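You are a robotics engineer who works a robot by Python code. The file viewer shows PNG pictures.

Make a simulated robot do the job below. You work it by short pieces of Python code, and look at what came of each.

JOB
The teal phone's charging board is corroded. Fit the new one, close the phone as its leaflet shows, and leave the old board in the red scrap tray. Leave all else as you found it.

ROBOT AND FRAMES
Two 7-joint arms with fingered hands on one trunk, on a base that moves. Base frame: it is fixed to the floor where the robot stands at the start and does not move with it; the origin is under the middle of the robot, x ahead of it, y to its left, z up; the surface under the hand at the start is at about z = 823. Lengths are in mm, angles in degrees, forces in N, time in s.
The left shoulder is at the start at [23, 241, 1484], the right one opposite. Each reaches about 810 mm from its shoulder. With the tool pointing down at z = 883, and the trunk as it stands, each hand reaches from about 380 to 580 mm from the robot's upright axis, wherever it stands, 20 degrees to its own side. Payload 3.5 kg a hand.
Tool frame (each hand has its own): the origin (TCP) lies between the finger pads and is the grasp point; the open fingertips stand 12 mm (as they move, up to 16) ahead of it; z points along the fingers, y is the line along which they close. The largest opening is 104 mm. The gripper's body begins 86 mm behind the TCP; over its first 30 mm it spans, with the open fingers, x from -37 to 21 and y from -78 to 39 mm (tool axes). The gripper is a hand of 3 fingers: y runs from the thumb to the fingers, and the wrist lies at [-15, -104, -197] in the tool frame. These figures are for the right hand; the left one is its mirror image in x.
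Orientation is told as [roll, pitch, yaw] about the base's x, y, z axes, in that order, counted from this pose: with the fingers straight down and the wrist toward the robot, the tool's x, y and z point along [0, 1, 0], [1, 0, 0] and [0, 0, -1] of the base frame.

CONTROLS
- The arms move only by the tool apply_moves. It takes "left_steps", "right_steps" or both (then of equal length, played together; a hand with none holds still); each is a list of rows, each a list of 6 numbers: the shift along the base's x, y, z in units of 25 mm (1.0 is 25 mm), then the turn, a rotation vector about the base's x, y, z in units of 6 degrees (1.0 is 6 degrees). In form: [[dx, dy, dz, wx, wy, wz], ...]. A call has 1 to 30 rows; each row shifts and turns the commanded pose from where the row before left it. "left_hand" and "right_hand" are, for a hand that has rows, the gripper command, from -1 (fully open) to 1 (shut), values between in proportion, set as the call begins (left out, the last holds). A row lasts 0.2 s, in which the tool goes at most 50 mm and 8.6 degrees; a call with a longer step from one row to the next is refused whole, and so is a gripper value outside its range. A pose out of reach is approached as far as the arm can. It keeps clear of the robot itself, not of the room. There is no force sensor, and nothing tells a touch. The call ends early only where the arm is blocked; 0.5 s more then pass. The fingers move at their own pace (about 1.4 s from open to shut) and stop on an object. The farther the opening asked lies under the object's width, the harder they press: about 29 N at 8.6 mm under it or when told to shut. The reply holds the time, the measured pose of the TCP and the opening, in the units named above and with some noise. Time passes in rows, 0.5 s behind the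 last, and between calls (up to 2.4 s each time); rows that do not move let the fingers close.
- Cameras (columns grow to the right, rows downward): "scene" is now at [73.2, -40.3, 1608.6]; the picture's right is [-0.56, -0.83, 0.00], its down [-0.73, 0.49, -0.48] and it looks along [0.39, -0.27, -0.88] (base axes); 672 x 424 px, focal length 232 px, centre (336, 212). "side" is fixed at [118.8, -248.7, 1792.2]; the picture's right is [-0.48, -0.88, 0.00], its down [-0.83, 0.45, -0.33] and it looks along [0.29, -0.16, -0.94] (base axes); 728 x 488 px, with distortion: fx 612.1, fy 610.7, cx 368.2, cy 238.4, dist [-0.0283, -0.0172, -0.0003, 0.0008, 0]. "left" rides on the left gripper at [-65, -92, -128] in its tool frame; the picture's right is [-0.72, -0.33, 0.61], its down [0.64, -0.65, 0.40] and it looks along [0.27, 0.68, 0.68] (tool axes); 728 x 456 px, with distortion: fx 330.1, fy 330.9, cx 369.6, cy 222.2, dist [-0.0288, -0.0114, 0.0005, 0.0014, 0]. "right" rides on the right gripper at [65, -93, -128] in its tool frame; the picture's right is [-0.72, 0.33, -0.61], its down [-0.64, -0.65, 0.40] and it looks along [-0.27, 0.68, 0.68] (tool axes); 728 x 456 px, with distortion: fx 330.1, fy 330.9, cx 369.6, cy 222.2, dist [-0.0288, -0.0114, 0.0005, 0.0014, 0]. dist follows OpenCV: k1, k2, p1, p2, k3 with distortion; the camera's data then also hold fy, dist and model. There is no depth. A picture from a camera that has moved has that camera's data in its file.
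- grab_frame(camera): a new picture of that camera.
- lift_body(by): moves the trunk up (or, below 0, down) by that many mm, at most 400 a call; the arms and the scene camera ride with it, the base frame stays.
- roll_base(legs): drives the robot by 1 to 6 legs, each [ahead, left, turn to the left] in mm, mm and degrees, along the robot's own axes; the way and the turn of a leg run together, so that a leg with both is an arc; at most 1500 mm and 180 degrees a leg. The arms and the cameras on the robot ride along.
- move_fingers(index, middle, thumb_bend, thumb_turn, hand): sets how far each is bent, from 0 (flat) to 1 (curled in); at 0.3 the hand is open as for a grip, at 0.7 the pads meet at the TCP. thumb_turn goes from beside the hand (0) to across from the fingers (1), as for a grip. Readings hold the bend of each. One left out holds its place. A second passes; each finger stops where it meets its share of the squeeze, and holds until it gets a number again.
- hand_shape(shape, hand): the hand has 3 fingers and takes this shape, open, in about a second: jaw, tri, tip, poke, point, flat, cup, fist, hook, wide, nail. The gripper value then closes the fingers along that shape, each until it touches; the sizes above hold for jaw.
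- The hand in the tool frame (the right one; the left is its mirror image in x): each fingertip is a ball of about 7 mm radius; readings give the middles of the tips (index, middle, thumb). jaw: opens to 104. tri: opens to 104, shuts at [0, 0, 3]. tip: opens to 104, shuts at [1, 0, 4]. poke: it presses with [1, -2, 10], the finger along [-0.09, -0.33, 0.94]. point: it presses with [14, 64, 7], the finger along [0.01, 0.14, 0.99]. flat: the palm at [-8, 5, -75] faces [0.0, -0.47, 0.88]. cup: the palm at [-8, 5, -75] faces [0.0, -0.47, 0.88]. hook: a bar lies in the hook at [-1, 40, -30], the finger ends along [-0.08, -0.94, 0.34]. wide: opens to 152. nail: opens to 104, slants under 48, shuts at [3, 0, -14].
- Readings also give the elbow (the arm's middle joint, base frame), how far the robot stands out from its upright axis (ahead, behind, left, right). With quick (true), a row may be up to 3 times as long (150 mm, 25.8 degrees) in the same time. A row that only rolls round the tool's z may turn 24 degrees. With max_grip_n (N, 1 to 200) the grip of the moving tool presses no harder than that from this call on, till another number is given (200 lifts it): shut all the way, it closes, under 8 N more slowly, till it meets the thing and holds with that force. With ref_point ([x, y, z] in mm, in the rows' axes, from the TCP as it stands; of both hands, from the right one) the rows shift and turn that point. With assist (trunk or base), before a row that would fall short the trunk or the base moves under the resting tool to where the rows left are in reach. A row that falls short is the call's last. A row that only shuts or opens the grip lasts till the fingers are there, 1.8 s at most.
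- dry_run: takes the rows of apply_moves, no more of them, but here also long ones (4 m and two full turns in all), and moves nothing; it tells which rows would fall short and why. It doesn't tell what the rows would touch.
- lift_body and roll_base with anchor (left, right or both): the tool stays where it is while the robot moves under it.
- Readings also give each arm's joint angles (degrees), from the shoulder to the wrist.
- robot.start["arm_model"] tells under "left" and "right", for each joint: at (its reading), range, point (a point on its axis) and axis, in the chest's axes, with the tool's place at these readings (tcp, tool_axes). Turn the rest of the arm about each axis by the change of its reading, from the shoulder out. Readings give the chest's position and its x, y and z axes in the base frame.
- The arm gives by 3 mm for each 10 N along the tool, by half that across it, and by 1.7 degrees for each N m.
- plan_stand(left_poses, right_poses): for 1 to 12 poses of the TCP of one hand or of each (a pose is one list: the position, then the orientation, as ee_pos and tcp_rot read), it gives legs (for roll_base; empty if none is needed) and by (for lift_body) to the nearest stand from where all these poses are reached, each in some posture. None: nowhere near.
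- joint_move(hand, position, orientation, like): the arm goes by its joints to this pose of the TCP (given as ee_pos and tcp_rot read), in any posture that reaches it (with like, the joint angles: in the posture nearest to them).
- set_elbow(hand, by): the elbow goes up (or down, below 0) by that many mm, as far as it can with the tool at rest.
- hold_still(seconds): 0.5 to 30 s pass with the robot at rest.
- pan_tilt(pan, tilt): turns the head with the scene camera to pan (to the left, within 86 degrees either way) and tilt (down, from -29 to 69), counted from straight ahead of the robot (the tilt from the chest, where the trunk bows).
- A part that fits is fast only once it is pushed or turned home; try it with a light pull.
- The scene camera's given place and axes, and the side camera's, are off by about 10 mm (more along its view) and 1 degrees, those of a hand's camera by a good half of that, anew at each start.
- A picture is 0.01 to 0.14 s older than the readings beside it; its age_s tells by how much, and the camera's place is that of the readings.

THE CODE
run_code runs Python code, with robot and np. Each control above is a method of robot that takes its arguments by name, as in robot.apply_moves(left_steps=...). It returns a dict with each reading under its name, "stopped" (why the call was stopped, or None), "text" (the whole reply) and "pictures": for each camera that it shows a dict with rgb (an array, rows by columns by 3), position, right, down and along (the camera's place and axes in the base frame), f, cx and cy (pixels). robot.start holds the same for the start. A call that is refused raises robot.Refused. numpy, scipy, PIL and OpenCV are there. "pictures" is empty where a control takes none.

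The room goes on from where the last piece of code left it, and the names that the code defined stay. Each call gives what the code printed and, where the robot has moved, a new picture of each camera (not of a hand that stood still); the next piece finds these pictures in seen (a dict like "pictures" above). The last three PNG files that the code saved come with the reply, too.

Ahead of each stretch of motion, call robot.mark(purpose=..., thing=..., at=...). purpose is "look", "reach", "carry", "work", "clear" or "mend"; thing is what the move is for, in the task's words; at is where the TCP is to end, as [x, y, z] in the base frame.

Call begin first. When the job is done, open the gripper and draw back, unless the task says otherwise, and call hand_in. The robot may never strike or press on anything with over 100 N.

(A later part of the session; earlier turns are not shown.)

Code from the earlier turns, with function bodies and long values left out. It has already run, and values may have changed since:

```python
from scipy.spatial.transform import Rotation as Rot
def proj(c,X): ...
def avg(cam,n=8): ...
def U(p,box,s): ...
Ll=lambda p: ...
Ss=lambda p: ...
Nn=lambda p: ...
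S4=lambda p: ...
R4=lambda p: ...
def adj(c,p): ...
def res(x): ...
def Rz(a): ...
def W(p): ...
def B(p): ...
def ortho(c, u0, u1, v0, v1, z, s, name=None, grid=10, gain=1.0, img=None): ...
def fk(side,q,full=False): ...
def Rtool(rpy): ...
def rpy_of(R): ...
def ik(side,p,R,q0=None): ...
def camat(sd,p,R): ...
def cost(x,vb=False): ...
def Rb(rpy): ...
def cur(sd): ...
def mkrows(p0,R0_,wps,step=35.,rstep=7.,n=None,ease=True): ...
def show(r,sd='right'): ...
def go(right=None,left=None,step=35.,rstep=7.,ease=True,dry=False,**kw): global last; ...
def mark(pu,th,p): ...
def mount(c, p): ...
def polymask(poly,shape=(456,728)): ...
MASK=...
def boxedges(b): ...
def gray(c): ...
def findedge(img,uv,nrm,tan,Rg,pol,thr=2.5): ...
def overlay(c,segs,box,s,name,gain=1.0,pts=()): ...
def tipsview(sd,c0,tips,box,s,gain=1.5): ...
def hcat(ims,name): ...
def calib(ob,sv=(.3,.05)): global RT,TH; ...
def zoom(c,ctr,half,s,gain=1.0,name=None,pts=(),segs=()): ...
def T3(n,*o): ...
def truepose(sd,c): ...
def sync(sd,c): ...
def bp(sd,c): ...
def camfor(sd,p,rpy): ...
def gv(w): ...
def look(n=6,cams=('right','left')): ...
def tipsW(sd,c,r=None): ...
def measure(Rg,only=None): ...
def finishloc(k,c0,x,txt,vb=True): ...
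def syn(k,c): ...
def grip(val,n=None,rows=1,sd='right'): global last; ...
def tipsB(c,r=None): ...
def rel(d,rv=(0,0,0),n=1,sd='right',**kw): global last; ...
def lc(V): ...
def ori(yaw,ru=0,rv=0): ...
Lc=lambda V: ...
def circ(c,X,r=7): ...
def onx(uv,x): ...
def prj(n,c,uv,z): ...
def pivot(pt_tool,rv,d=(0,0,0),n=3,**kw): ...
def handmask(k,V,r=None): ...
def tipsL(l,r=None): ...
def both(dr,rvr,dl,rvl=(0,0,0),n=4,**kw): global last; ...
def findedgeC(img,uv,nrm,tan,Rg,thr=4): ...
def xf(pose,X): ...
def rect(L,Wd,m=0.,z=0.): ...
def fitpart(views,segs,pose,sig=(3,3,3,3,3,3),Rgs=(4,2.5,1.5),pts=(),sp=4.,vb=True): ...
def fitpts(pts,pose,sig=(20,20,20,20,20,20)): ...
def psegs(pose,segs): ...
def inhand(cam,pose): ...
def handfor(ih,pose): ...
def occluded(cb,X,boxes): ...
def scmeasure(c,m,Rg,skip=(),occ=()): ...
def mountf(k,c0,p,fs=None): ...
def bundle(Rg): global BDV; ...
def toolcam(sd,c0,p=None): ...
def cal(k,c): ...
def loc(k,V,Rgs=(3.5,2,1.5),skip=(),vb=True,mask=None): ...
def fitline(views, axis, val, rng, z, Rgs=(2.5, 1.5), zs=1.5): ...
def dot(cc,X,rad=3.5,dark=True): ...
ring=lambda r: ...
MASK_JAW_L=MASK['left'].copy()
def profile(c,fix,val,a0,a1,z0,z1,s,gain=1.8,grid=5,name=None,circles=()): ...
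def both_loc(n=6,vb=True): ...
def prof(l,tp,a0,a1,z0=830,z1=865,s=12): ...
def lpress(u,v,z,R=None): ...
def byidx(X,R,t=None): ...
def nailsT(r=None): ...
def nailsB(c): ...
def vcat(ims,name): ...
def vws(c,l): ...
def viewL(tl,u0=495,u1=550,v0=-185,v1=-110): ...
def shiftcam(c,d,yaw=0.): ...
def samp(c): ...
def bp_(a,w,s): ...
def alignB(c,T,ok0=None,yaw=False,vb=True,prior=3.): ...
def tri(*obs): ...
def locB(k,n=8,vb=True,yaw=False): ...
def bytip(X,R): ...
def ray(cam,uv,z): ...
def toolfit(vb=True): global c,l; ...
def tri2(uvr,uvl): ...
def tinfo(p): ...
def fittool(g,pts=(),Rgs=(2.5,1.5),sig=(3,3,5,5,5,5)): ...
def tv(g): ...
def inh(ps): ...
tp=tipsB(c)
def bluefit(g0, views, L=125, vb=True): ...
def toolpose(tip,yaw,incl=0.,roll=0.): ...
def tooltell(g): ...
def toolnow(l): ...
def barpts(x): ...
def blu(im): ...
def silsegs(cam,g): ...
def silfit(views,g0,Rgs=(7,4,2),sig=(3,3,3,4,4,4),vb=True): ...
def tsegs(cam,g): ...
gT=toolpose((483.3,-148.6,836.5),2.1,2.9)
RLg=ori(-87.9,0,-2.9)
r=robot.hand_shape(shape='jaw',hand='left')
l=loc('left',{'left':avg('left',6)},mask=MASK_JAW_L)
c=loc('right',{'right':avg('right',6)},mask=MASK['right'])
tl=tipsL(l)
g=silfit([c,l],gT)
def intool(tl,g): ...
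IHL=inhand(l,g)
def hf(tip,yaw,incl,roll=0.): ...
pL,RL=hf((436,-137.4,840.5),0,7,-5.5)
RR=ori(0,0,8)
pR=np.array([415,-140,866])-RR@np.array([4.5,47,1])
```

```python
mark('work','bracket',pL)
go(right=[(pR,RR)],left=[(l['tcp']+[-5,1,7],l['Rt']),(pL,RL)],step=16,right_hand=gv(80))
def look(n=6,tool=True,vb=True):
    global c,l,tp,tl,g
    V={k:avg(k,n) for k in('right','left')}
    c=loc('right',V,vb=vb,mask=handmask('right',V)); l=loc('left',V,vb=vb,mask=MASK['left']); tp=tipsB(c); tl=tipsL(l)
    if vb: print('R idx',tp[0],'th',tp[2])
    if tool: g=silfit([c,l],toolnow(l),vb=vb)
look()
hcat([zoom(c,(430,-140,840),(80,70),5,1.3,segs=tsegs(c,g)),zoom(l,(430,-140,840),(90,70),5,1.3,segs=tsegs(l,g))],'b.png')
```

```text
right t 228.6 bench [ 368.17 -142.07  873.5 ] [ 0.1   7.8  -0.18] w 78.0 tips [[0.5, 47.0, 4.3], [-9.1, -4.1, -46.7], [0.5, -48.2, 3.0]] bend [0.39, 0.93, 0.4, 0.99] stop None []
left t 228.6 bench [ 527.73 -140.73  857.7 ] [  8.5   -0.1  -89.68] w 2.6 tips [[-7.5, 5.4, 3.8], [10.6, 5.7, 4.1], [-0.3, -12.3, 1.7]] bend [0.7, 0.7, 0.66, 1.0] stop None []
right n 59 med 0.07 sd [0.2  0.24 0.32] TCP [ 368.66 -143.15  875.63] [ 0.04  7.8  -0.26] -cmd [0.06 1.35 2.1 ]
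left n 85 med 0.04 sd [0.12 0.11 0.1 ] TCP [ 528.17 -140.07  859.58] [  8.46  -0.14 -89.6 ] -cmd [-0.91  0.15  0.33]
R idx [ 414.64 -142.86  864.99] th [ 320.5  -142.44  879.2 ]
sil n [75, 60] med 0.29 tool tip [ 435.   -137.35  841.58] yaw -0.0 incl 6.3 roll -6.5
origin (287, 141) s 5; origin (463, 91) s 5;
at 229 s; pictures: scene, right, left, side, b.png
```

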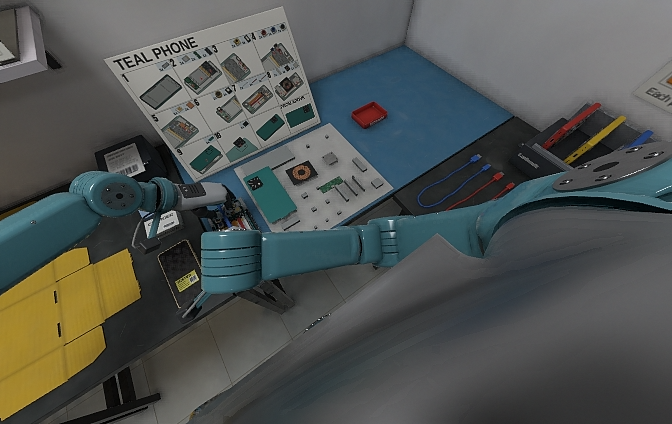

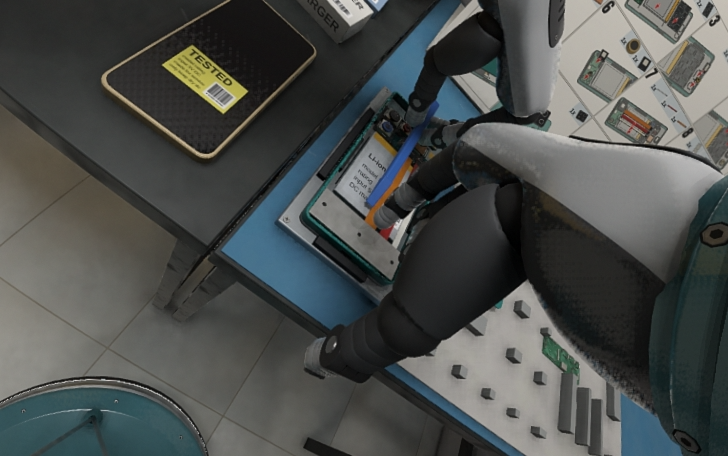

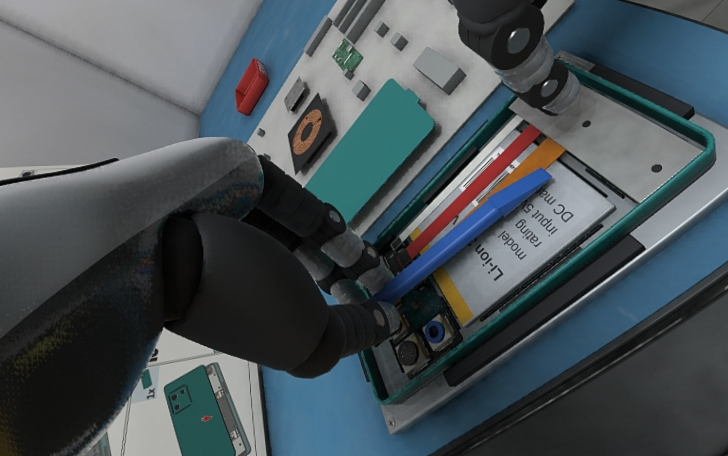

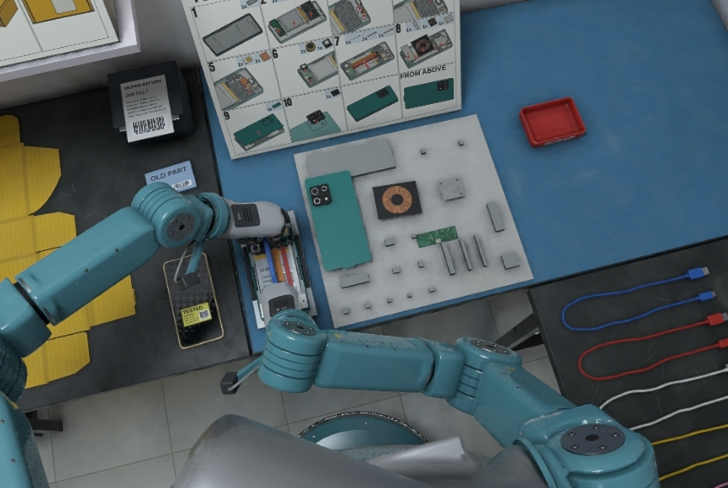

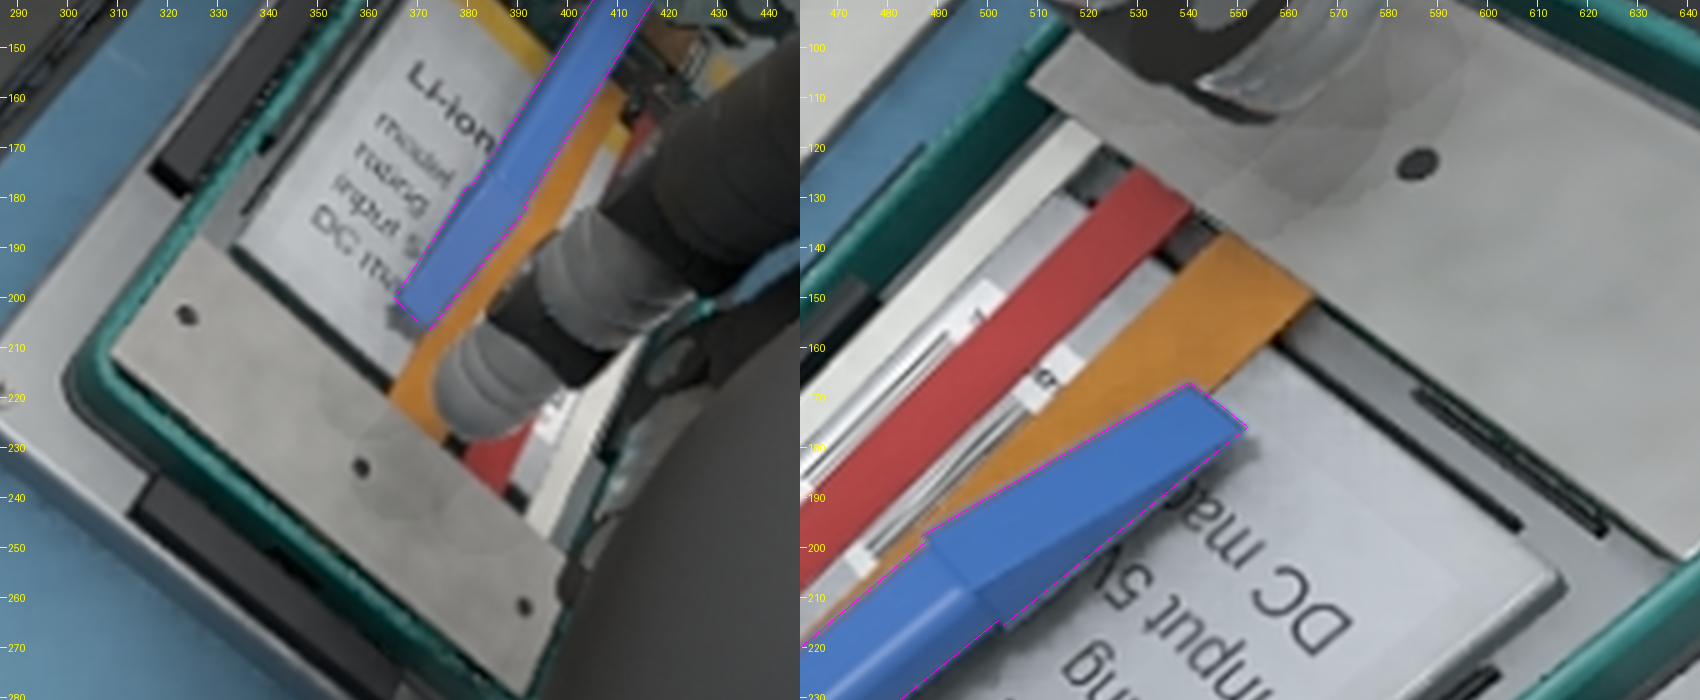

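```python
IHL=inhand(l,g); syn('left',l); syn('right',c)
lb=locB('left'); print('phone shift',l['tcp']-lb['tcp'])
pL,RL=hf((431,-137.2,836.2),0,6.8,-6.5); p2,_=hf((425.5,-137.2,835.3),0,6.8,-6.5)
go(left=[(pL,RL),(p2,RL)],step=4)
look()
hcat([zoom(c,(424,-137,837),(40,35),10,1.3,segs=tsegs(c,g)),zoom(l,(424,-137,837),(45,35),10,1.3,segs=tsegs(l,g))],'b.png')
```

```text
batt fit d [ 0.75 -0.12  0.76 -0.  ] rms 0.15 used 0.70
left TCP [ 528.38 -139.77  859.88] [  8.45  -0.1  -89.62] -cmd [0.21 0.3  0.3 ]
phone shift [-0.21 -0.3  -0.3 ]
left t 229.8 bench [ 519.77 -139.94  853.8 ] [  9.1    0.   -89.58] w 2.3 tips [[-6.3, 5.5, 3.8], [10.6, 5.7, 4.1], [-0.8, -12.0, 3.4]] bend [0.7, 0.7, 0.66, 1.0] stop None []
right n 58 med 0.08 sd [0.2  0.24 0.33] TCP [ 368.82 -143.03  875.67] [ 0.05  7.79 -0.25] -cmd [0.16 0.12 0.04]
left n 80 med 0.05 sd [0.15 0.12 0.11] TCP [ 519.92 -139.88  853.69] [  8.99  -0.   -89.61] -cmd [ 1.42 -0.04 -0.47]
R idx [ 414.8  -142.73  865.04] th [ 320.66 -142.32  879.24]
sil n [83, 56] med 0.28 tool tip [ 426.68 -138.01  835.75] yaw 0.6 incl 6.4 roll -6.4
origin (319, 181) s 10; origin (505, 129) s 10;
at 230 s; pictures: scene, left, side, b.png
```

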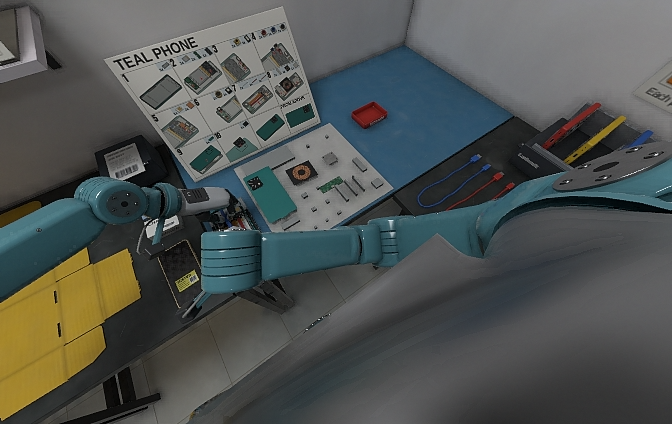

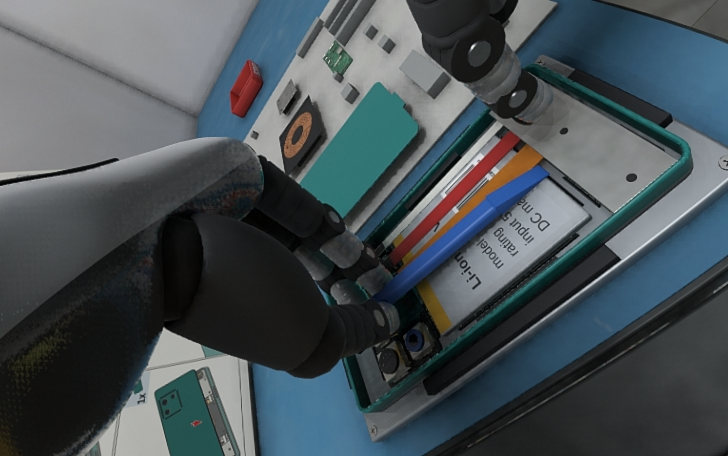

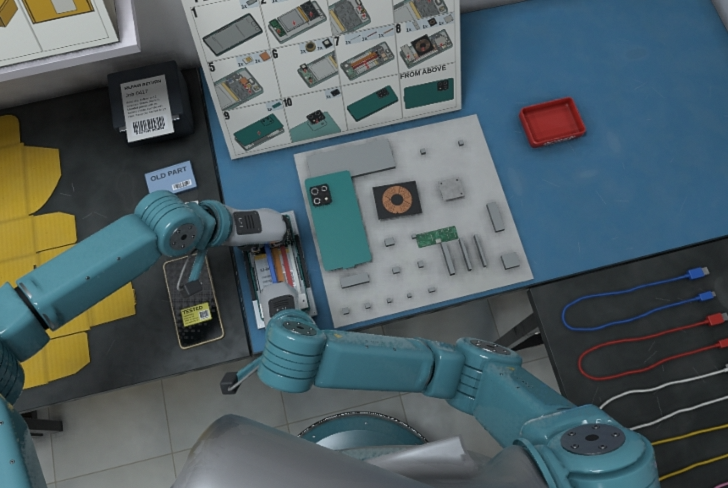

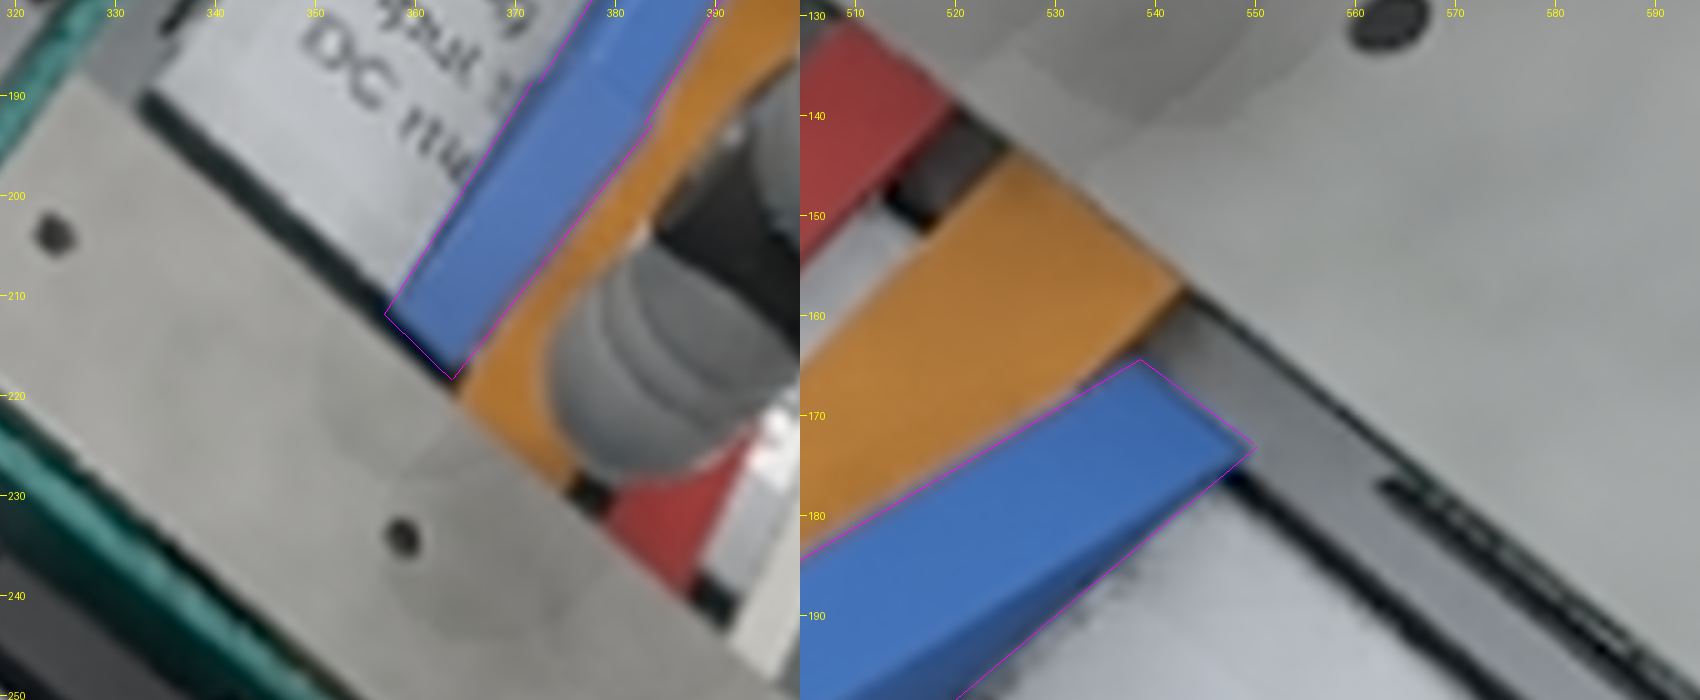

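```python
rel((-6,.7,-1.1),n=2,sd='left')
look(vb=False); tooltell(g); print(l['tcp'])
a=[zoom(c,(424,-137,837),(40,35),8,1.3,segs=tsegs(c,g)),zoom(l,(424,-137,837),(45,35),8,1.3,segs=tsegs(l,g))]; hcat(a,'a.png')
```

```text
left t 230.6 bench [ 513.54 -140.24  852.6 ] [  9.1    0.   -89.58] w 2.3 tips [[-6.3, 5.5, 3.8], [10.6, 5.7, 4.1], [-0.8, -12.0, 3.4]] bend [0.7, 0.7, 0.66, 1.0] stop None []
tool tip [ 418.81 -137.05  835.09] yaw 0.1 incl 6.0 roll -7.8
[ 513.31 -139.63  852.9 ]
origin (319, 181) s 8; origin (491, 140) s 8;
at 231 s; pictures: scene, left, side, a.png
```

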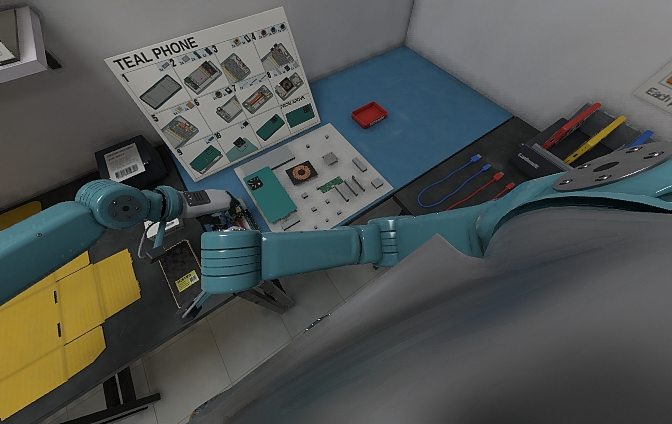

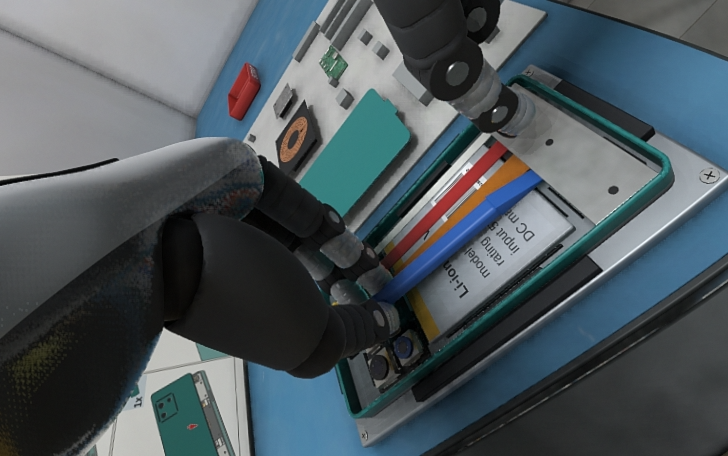

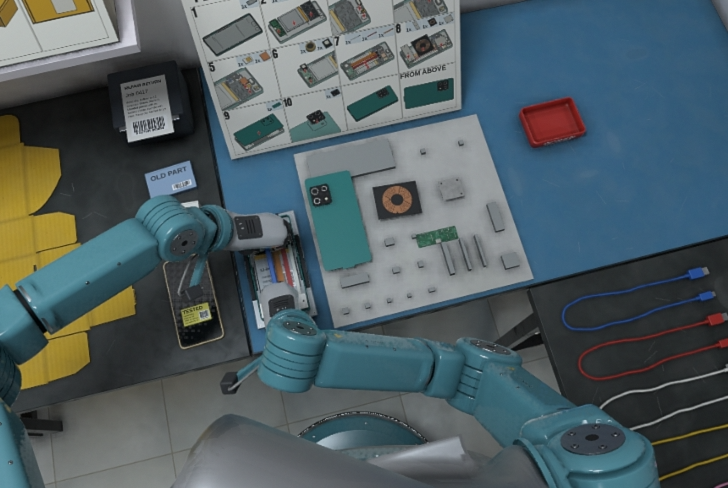

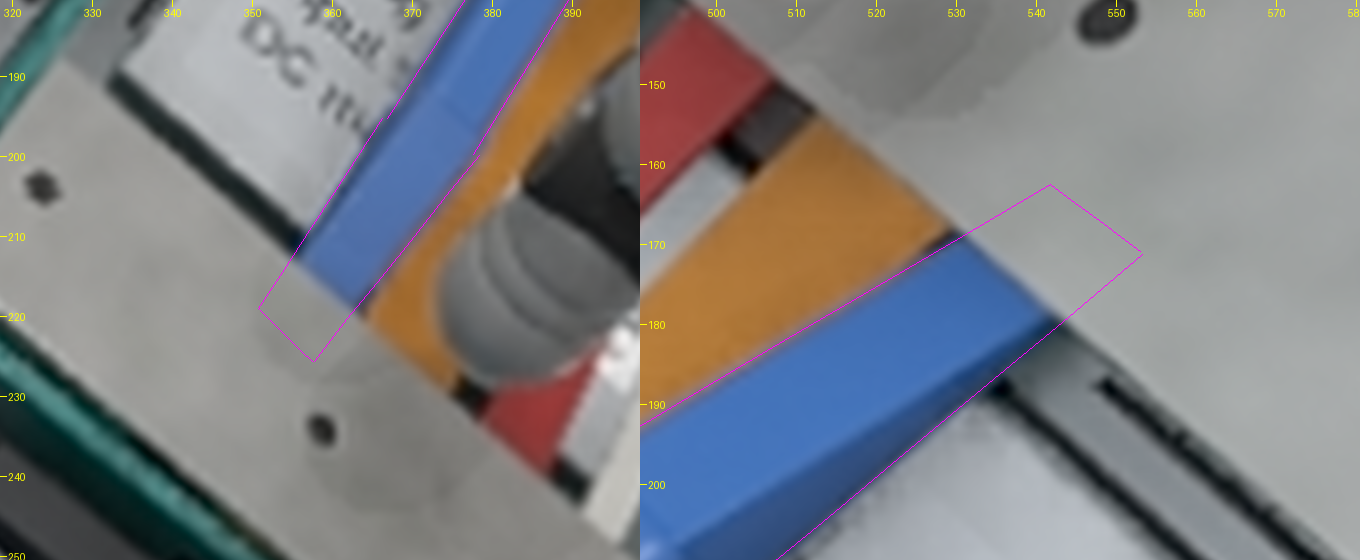

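```python
def dotfind(cam,X,r=5):
    q=proj(cam,W(X)); x0,y0=int(q[0])-r,int(q[1])-r; p=cam['fl'][y0:y0+2*r+1,x0:x0+2*r+1].mean(-1); w=np.clip(np.median(p)*.75-p,0,None)
    if w.sum()<10: return None
    Y,Xx=np.mgrid[:2*r+1,:2*r+1]; return (x0+(w*Xx).sum()/w.sum(),y0+(w*Y).sum()/w.sum())
def dots(Xs,r=5):
    o=[]
    for X in Xs:
        a,b=dotfind(c,X,r),dotfind(l,X,r+2)
        if a and b: t=tri2(a,b); print(' dot',t); o.append(t[0])
        else: print(' dot one view',[ray(k,q,X[2]).round(2) for k,q in((c,a),(l,b)) if q]); o.append(None)
    return o
BD=[(411.5,v,838) for v in(-111,-143,-175)]
dots(BD)
rel((-7,0,-.8),n=3,sd='left')
look(vb=False); tooltell(g); print(l['tcp']); dots(BD)
a=[zoom(c,(415,-140,837),(60,55),6,1.3,segs=tsegs(c,g)),zoom(l,(415,-137,837),(75,55),6,1.3,segs=tsegs(l,g))]; hcat(a,'a.png')
```

```text
dot (array([ 411.76, -111.24,  838.11]), [0.09, 0.09])
 dot (array([ 411.42, -143.34,  838.15]), [0.1, 0.1])
 dot (array([ 410.27, -174.89,  839.49]), [0.22, 0.22])
left t 231.6 bench [ 507.1  -139.36  851.3 ] [  9.2    0.   -89.68] w 2.2 tips [[-6.3, 5.5, 3.8], [10.6, 5.7, 4.1], [-1.2, -12.4, 2.5]] bend [0.7, 0.7, 0.66, 1.0] stop None []
tool tip [ 412.72 -137.42  834.28] yaw 0.4 incl 6.4 roll -7.6
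[ 506.69 -139.59  852.54]
 dot (array([ 409.09, -111.51,  837.72]), [0.17, 0.17])
 dot (array([ 408.86, -143.5 ,  837.92]), [0.03, 0.03])
 dot one view [array([ 408.7 , -175.43,  838.  ])]
origin (297, 173) s 6; origin (465, 115) s 6;
at 232 s; pictures: scene, left, side, a.png
```

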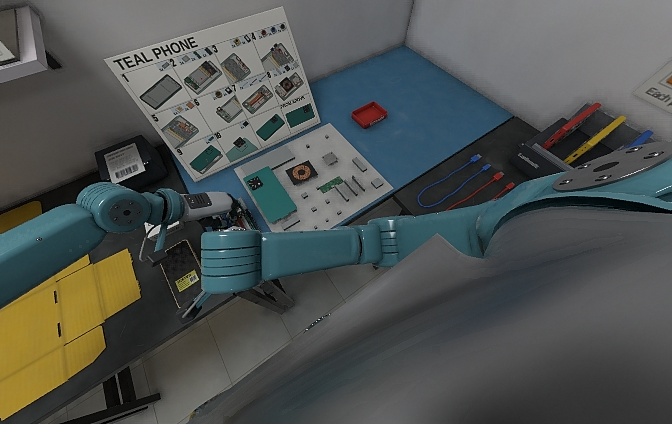

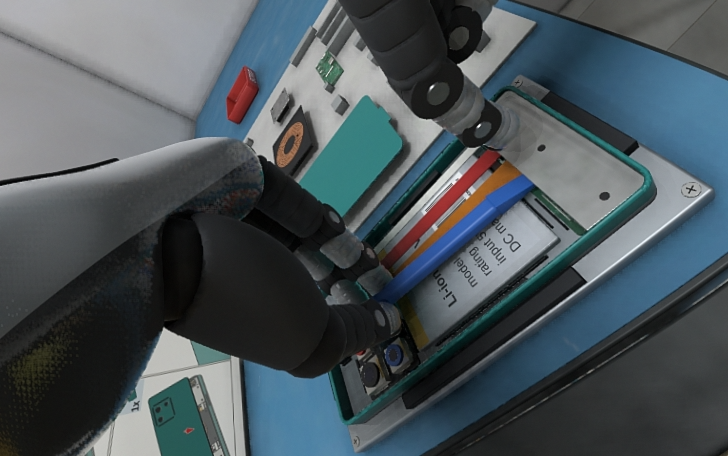

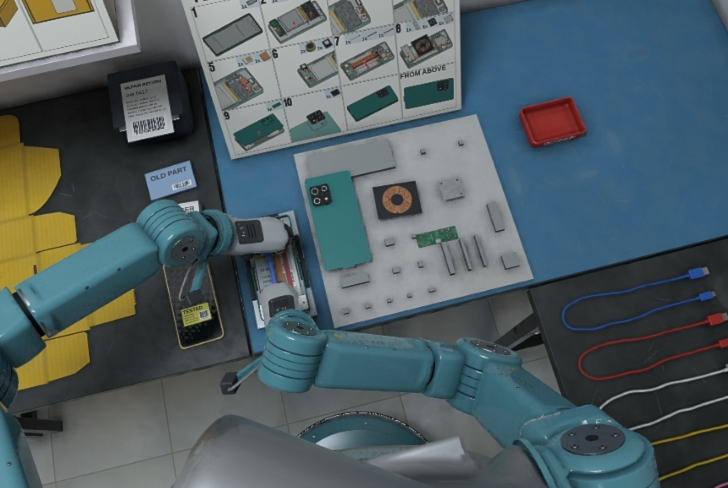

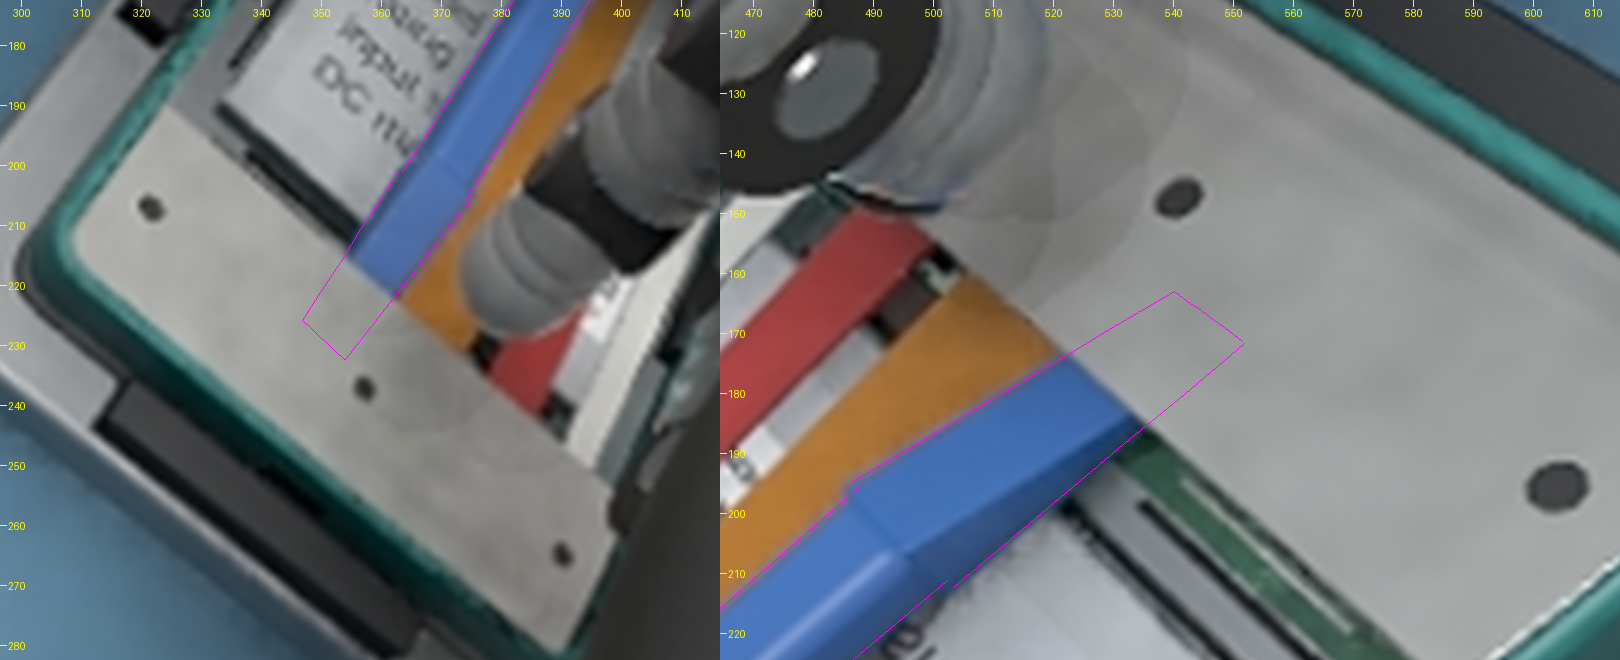

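```python
syn('right',c)
both((.8,2.2,-15),(0,0,0),(-3.3,0,-.35),n=3)
look(vb=False); tooltell(g); print(l['tcp'],tp[0]); dots([(409,v,838.4) for v in(-111.4,-143.4,-175.4)])
a=[zoom(c,(415,-140,837),(60,55),6,1.3,segs=tsegs(c,g)),zoom(l,(415,-137,837),(75,55),6,1.3,segs=tsegs(l,g))]; hcat(a,'a.png')
```

```text
right t 233.0 bench [ 370.74 -140.05  859.3 ] [ 0.1   7.8  -0.18] w 77.9 tips [[0.5, 47.0, 4.3], [-9.1, -4.1, -46.7], [0.5, -48.2, 3.0]] bend [0.39, 0.93, 0.4, 0.99] stop None []
left t 233.0 bench [ 503.21 -140.7   849.4 ] [  9.2    0.   -89.68] w 2.2 tips [[-6.3, 5.5, 3.8], [10.6, 5.7, 4.1], [-1.2, -12.4, 2.5]] bend [0.7, 0.7, 0.66, 1.0] stop None []
tool tip [ 409.72 -137.32  835.46] yaw 1.2 incl 5.9 roll -7.2
[ 504.05 -139.44  851.49] [ 416.52 -140.8   850.56]
 dot (array([ 408.43, -111.12,  838.7 ]), [0.09, 0.09])
 dot (array([ 408.51, -143.23,  838.69]), [0.06, 0.06])
 dot one view [array([ 408.56, -177.61,  838.4 ])]
origin (309, 170) s 6; origin (458, 119) s 6;
at 233 s; pictures: scene, right, side, a.png
```

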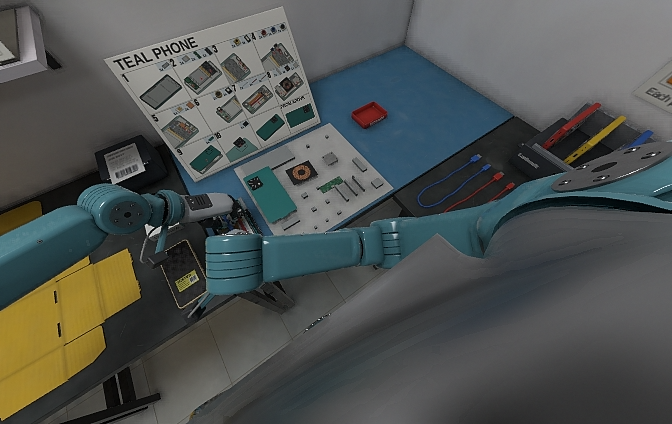

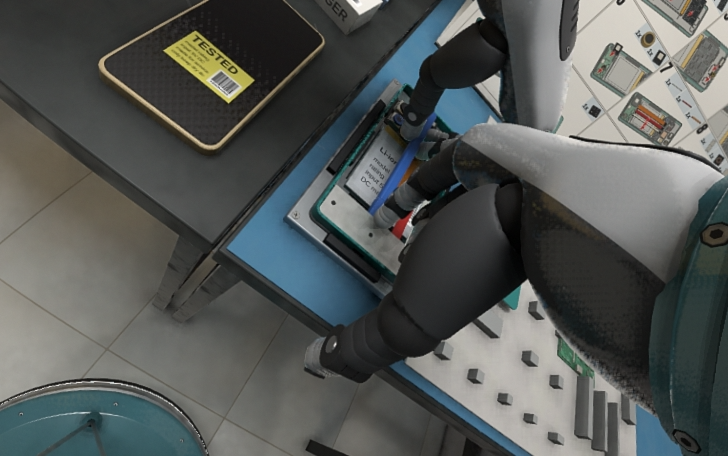

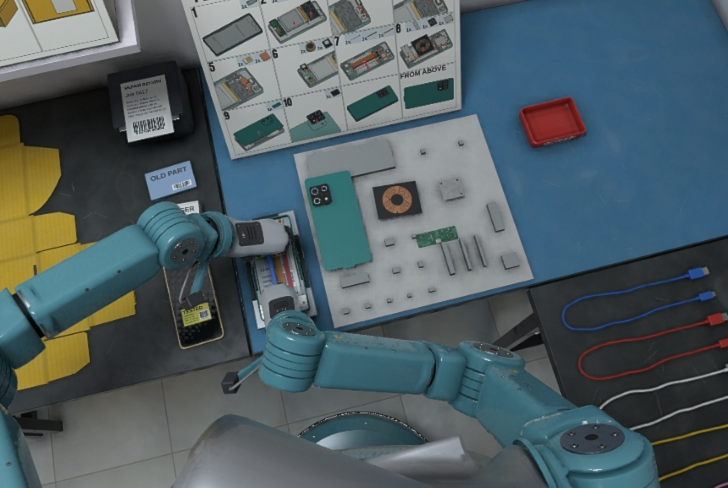

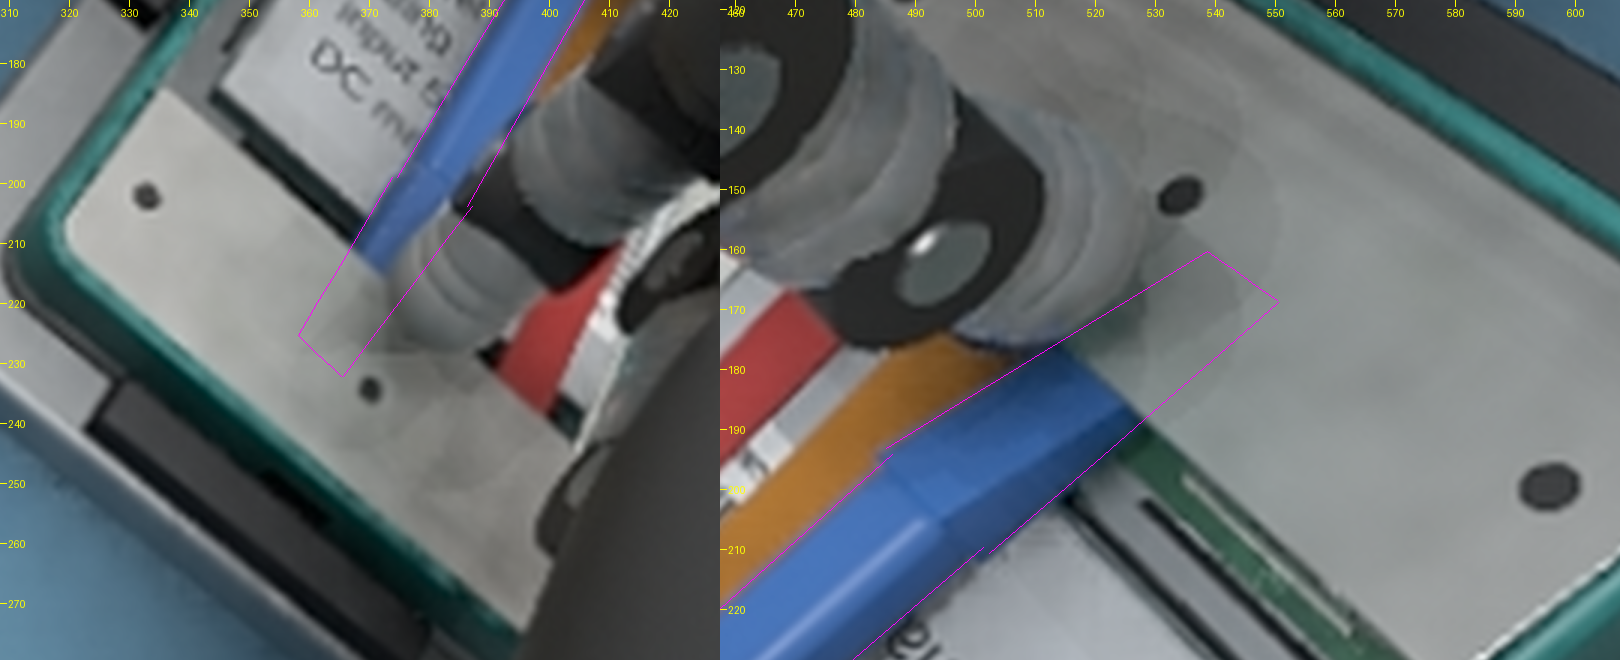

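```python
rel((-.3,0,-4.4),n=2)
look(vb=False); print(tp[0]); dots([(408.5,v,838.6) for v in(-111.2,-143.2)])
both((12,0,1.4),(0,0,0),(12,0,1.4),n=3)
look(vb=False); tooltell(g); print(l['tcp'],tp[0]); dots([(420,v,839.5) for v in(-111.4,-143.4,-175.4)])
a=[zoom(c,(425,-140,837),(60,55),6,1.3,segs=tsegs(c,g)),zoom(l,(425,-137,837),(75,55),6,1.3,segs=tsegs(l,g))]; hcat(a,'a.png')
```

```text
right t 233.8 bench [ 369.81 -139.68  855.9 ] [ 0.2   7.6  -0.28] w 78.1 tips [[0.5, 47.0, 4.3], [-9.1, -4.1, -46.7], [0.5, -48.2, 3.0]] bend [0.39, 0.93, 0.4, 0.99] stop None []
[ 416.47 -141.36  846.64]
 dot (array([ 408.4 , -111.45,  838.85]), [0.22, 0.22])
 dot (array([ 408.49, -143.02,  839.48]), [0.32, 0.32])
right t 234.9 bench [ 381.55 -139.47  856.1 ] [ 0.1   7.7  -0.18] w 78.0 tips [[1.3, 46.3, 4.0], [-9.1, -4.1, -46.7], [0.5, -48.2, 3.0]] bend [0.4, 0.93, 0.4, 0.99] stop None []
left t 234.9 bench [ 514.76 -138.99  852.  ] [  9.2   -0.2  -89.68] w 2.2 tips [[-6.3, 5.5, 3.8], [10.6, 5.7, 4.1], [-1.2, -12.4, 2.5]] bend [0.7, 0.7, 0.66, 1.0] stop None []
tool tip [ 422.79 -138.15  834.94] yaw 0.3 incl 5.8 roll -6.4
[ 513.76 -139.92  853.19] [ 427.6  -140.39  847.45]
 dot (array([ 423.4 , -111.3 ,  840.55]), [0.43, 0.43])
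 dot one view [array([ 423.04, -142.92,  839.5 ])]
 dot one view [array([ 421.03, -178.82,  839.5 ])]
origin (311, 170) s 6; origin (460, 121) s 6;
at 235 s; pictures: scene, right, left, side, a.png
```

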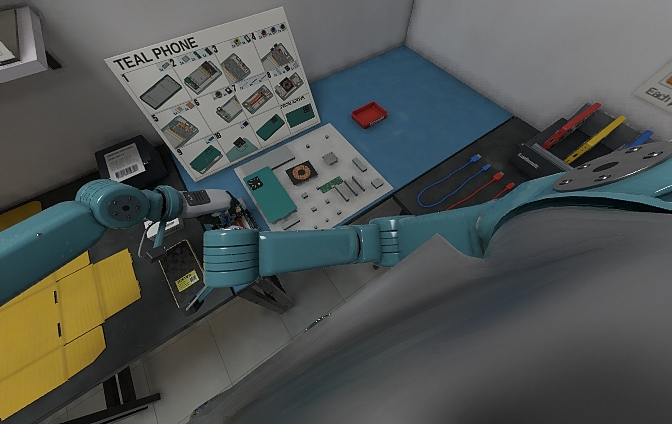

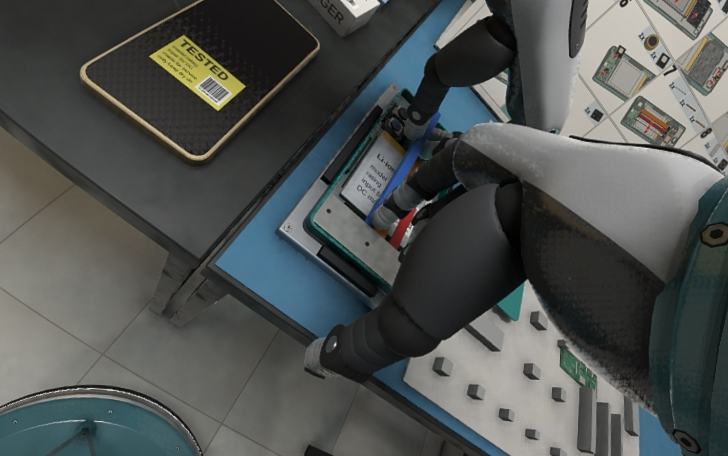

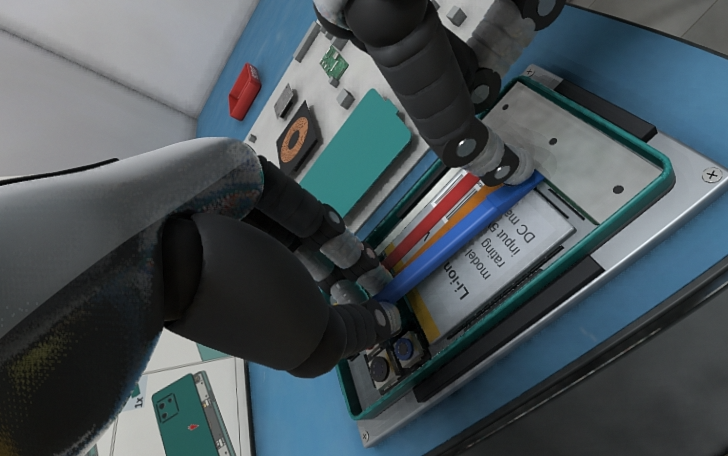

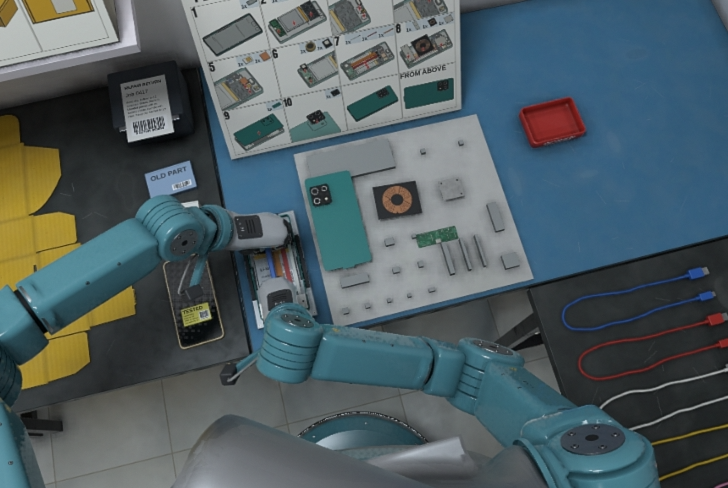

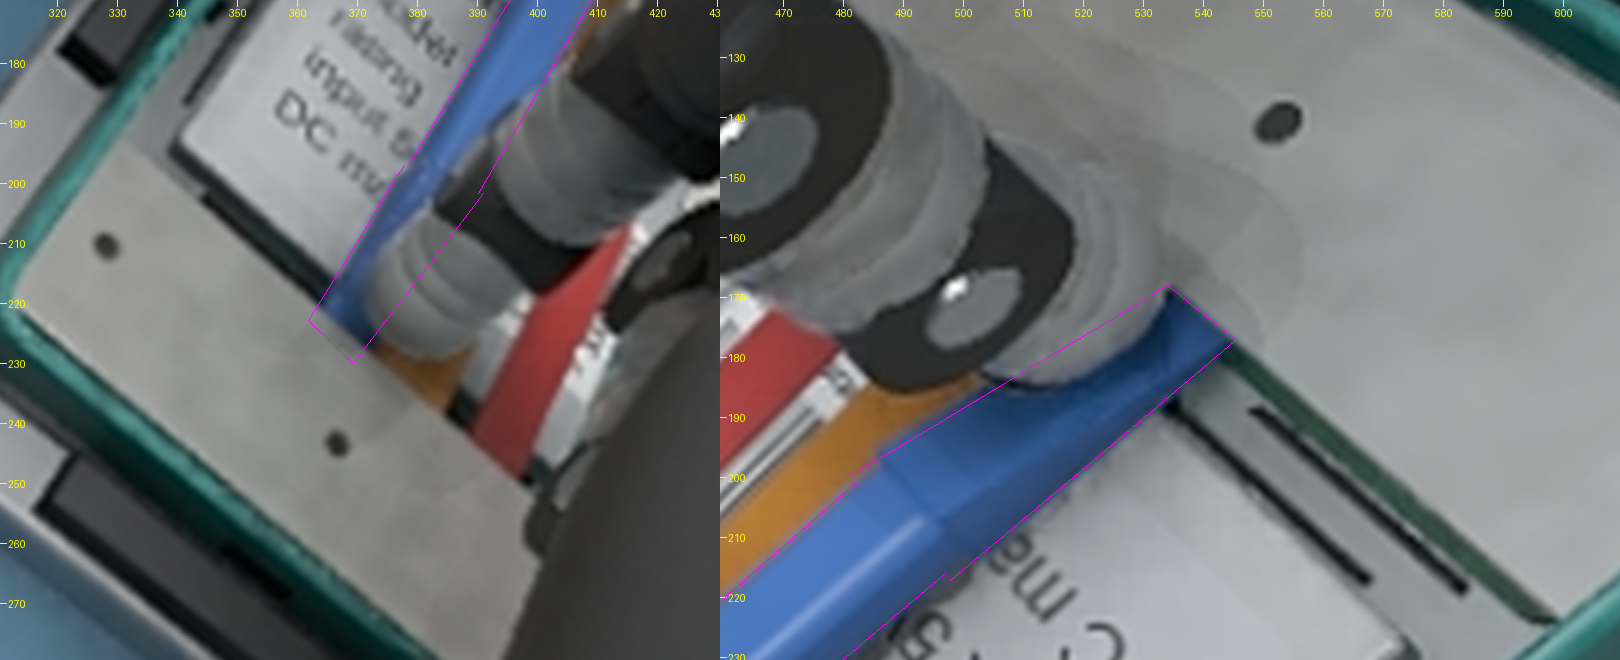

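```python
d_=dots([(410.5,v,838) for v in(-111.4,-143.4,-175.4)])
ortho(l,390,440,-188,-98,838,14,'a.png',grid=5,gain=1.2)
hcat([zoom(l,(410,-112,837),(45,40),10,1.5),zoom(l,(405,-172,837),(40,40),10,1.5)],'b.png')
```

```text
dot (array([ 411.19, -111.05,  837.81]), [0.26, 0.26])
 dot (array([ 410.84, -143.13,  837.85]), [0.18, 0.18])
 dot one view [array([ 410.41, -177.28,  838.  ])]
origin (573, 145) s 10; origin (479, 61) s 10;
at 235 s; pictures: a.png, b.png
```

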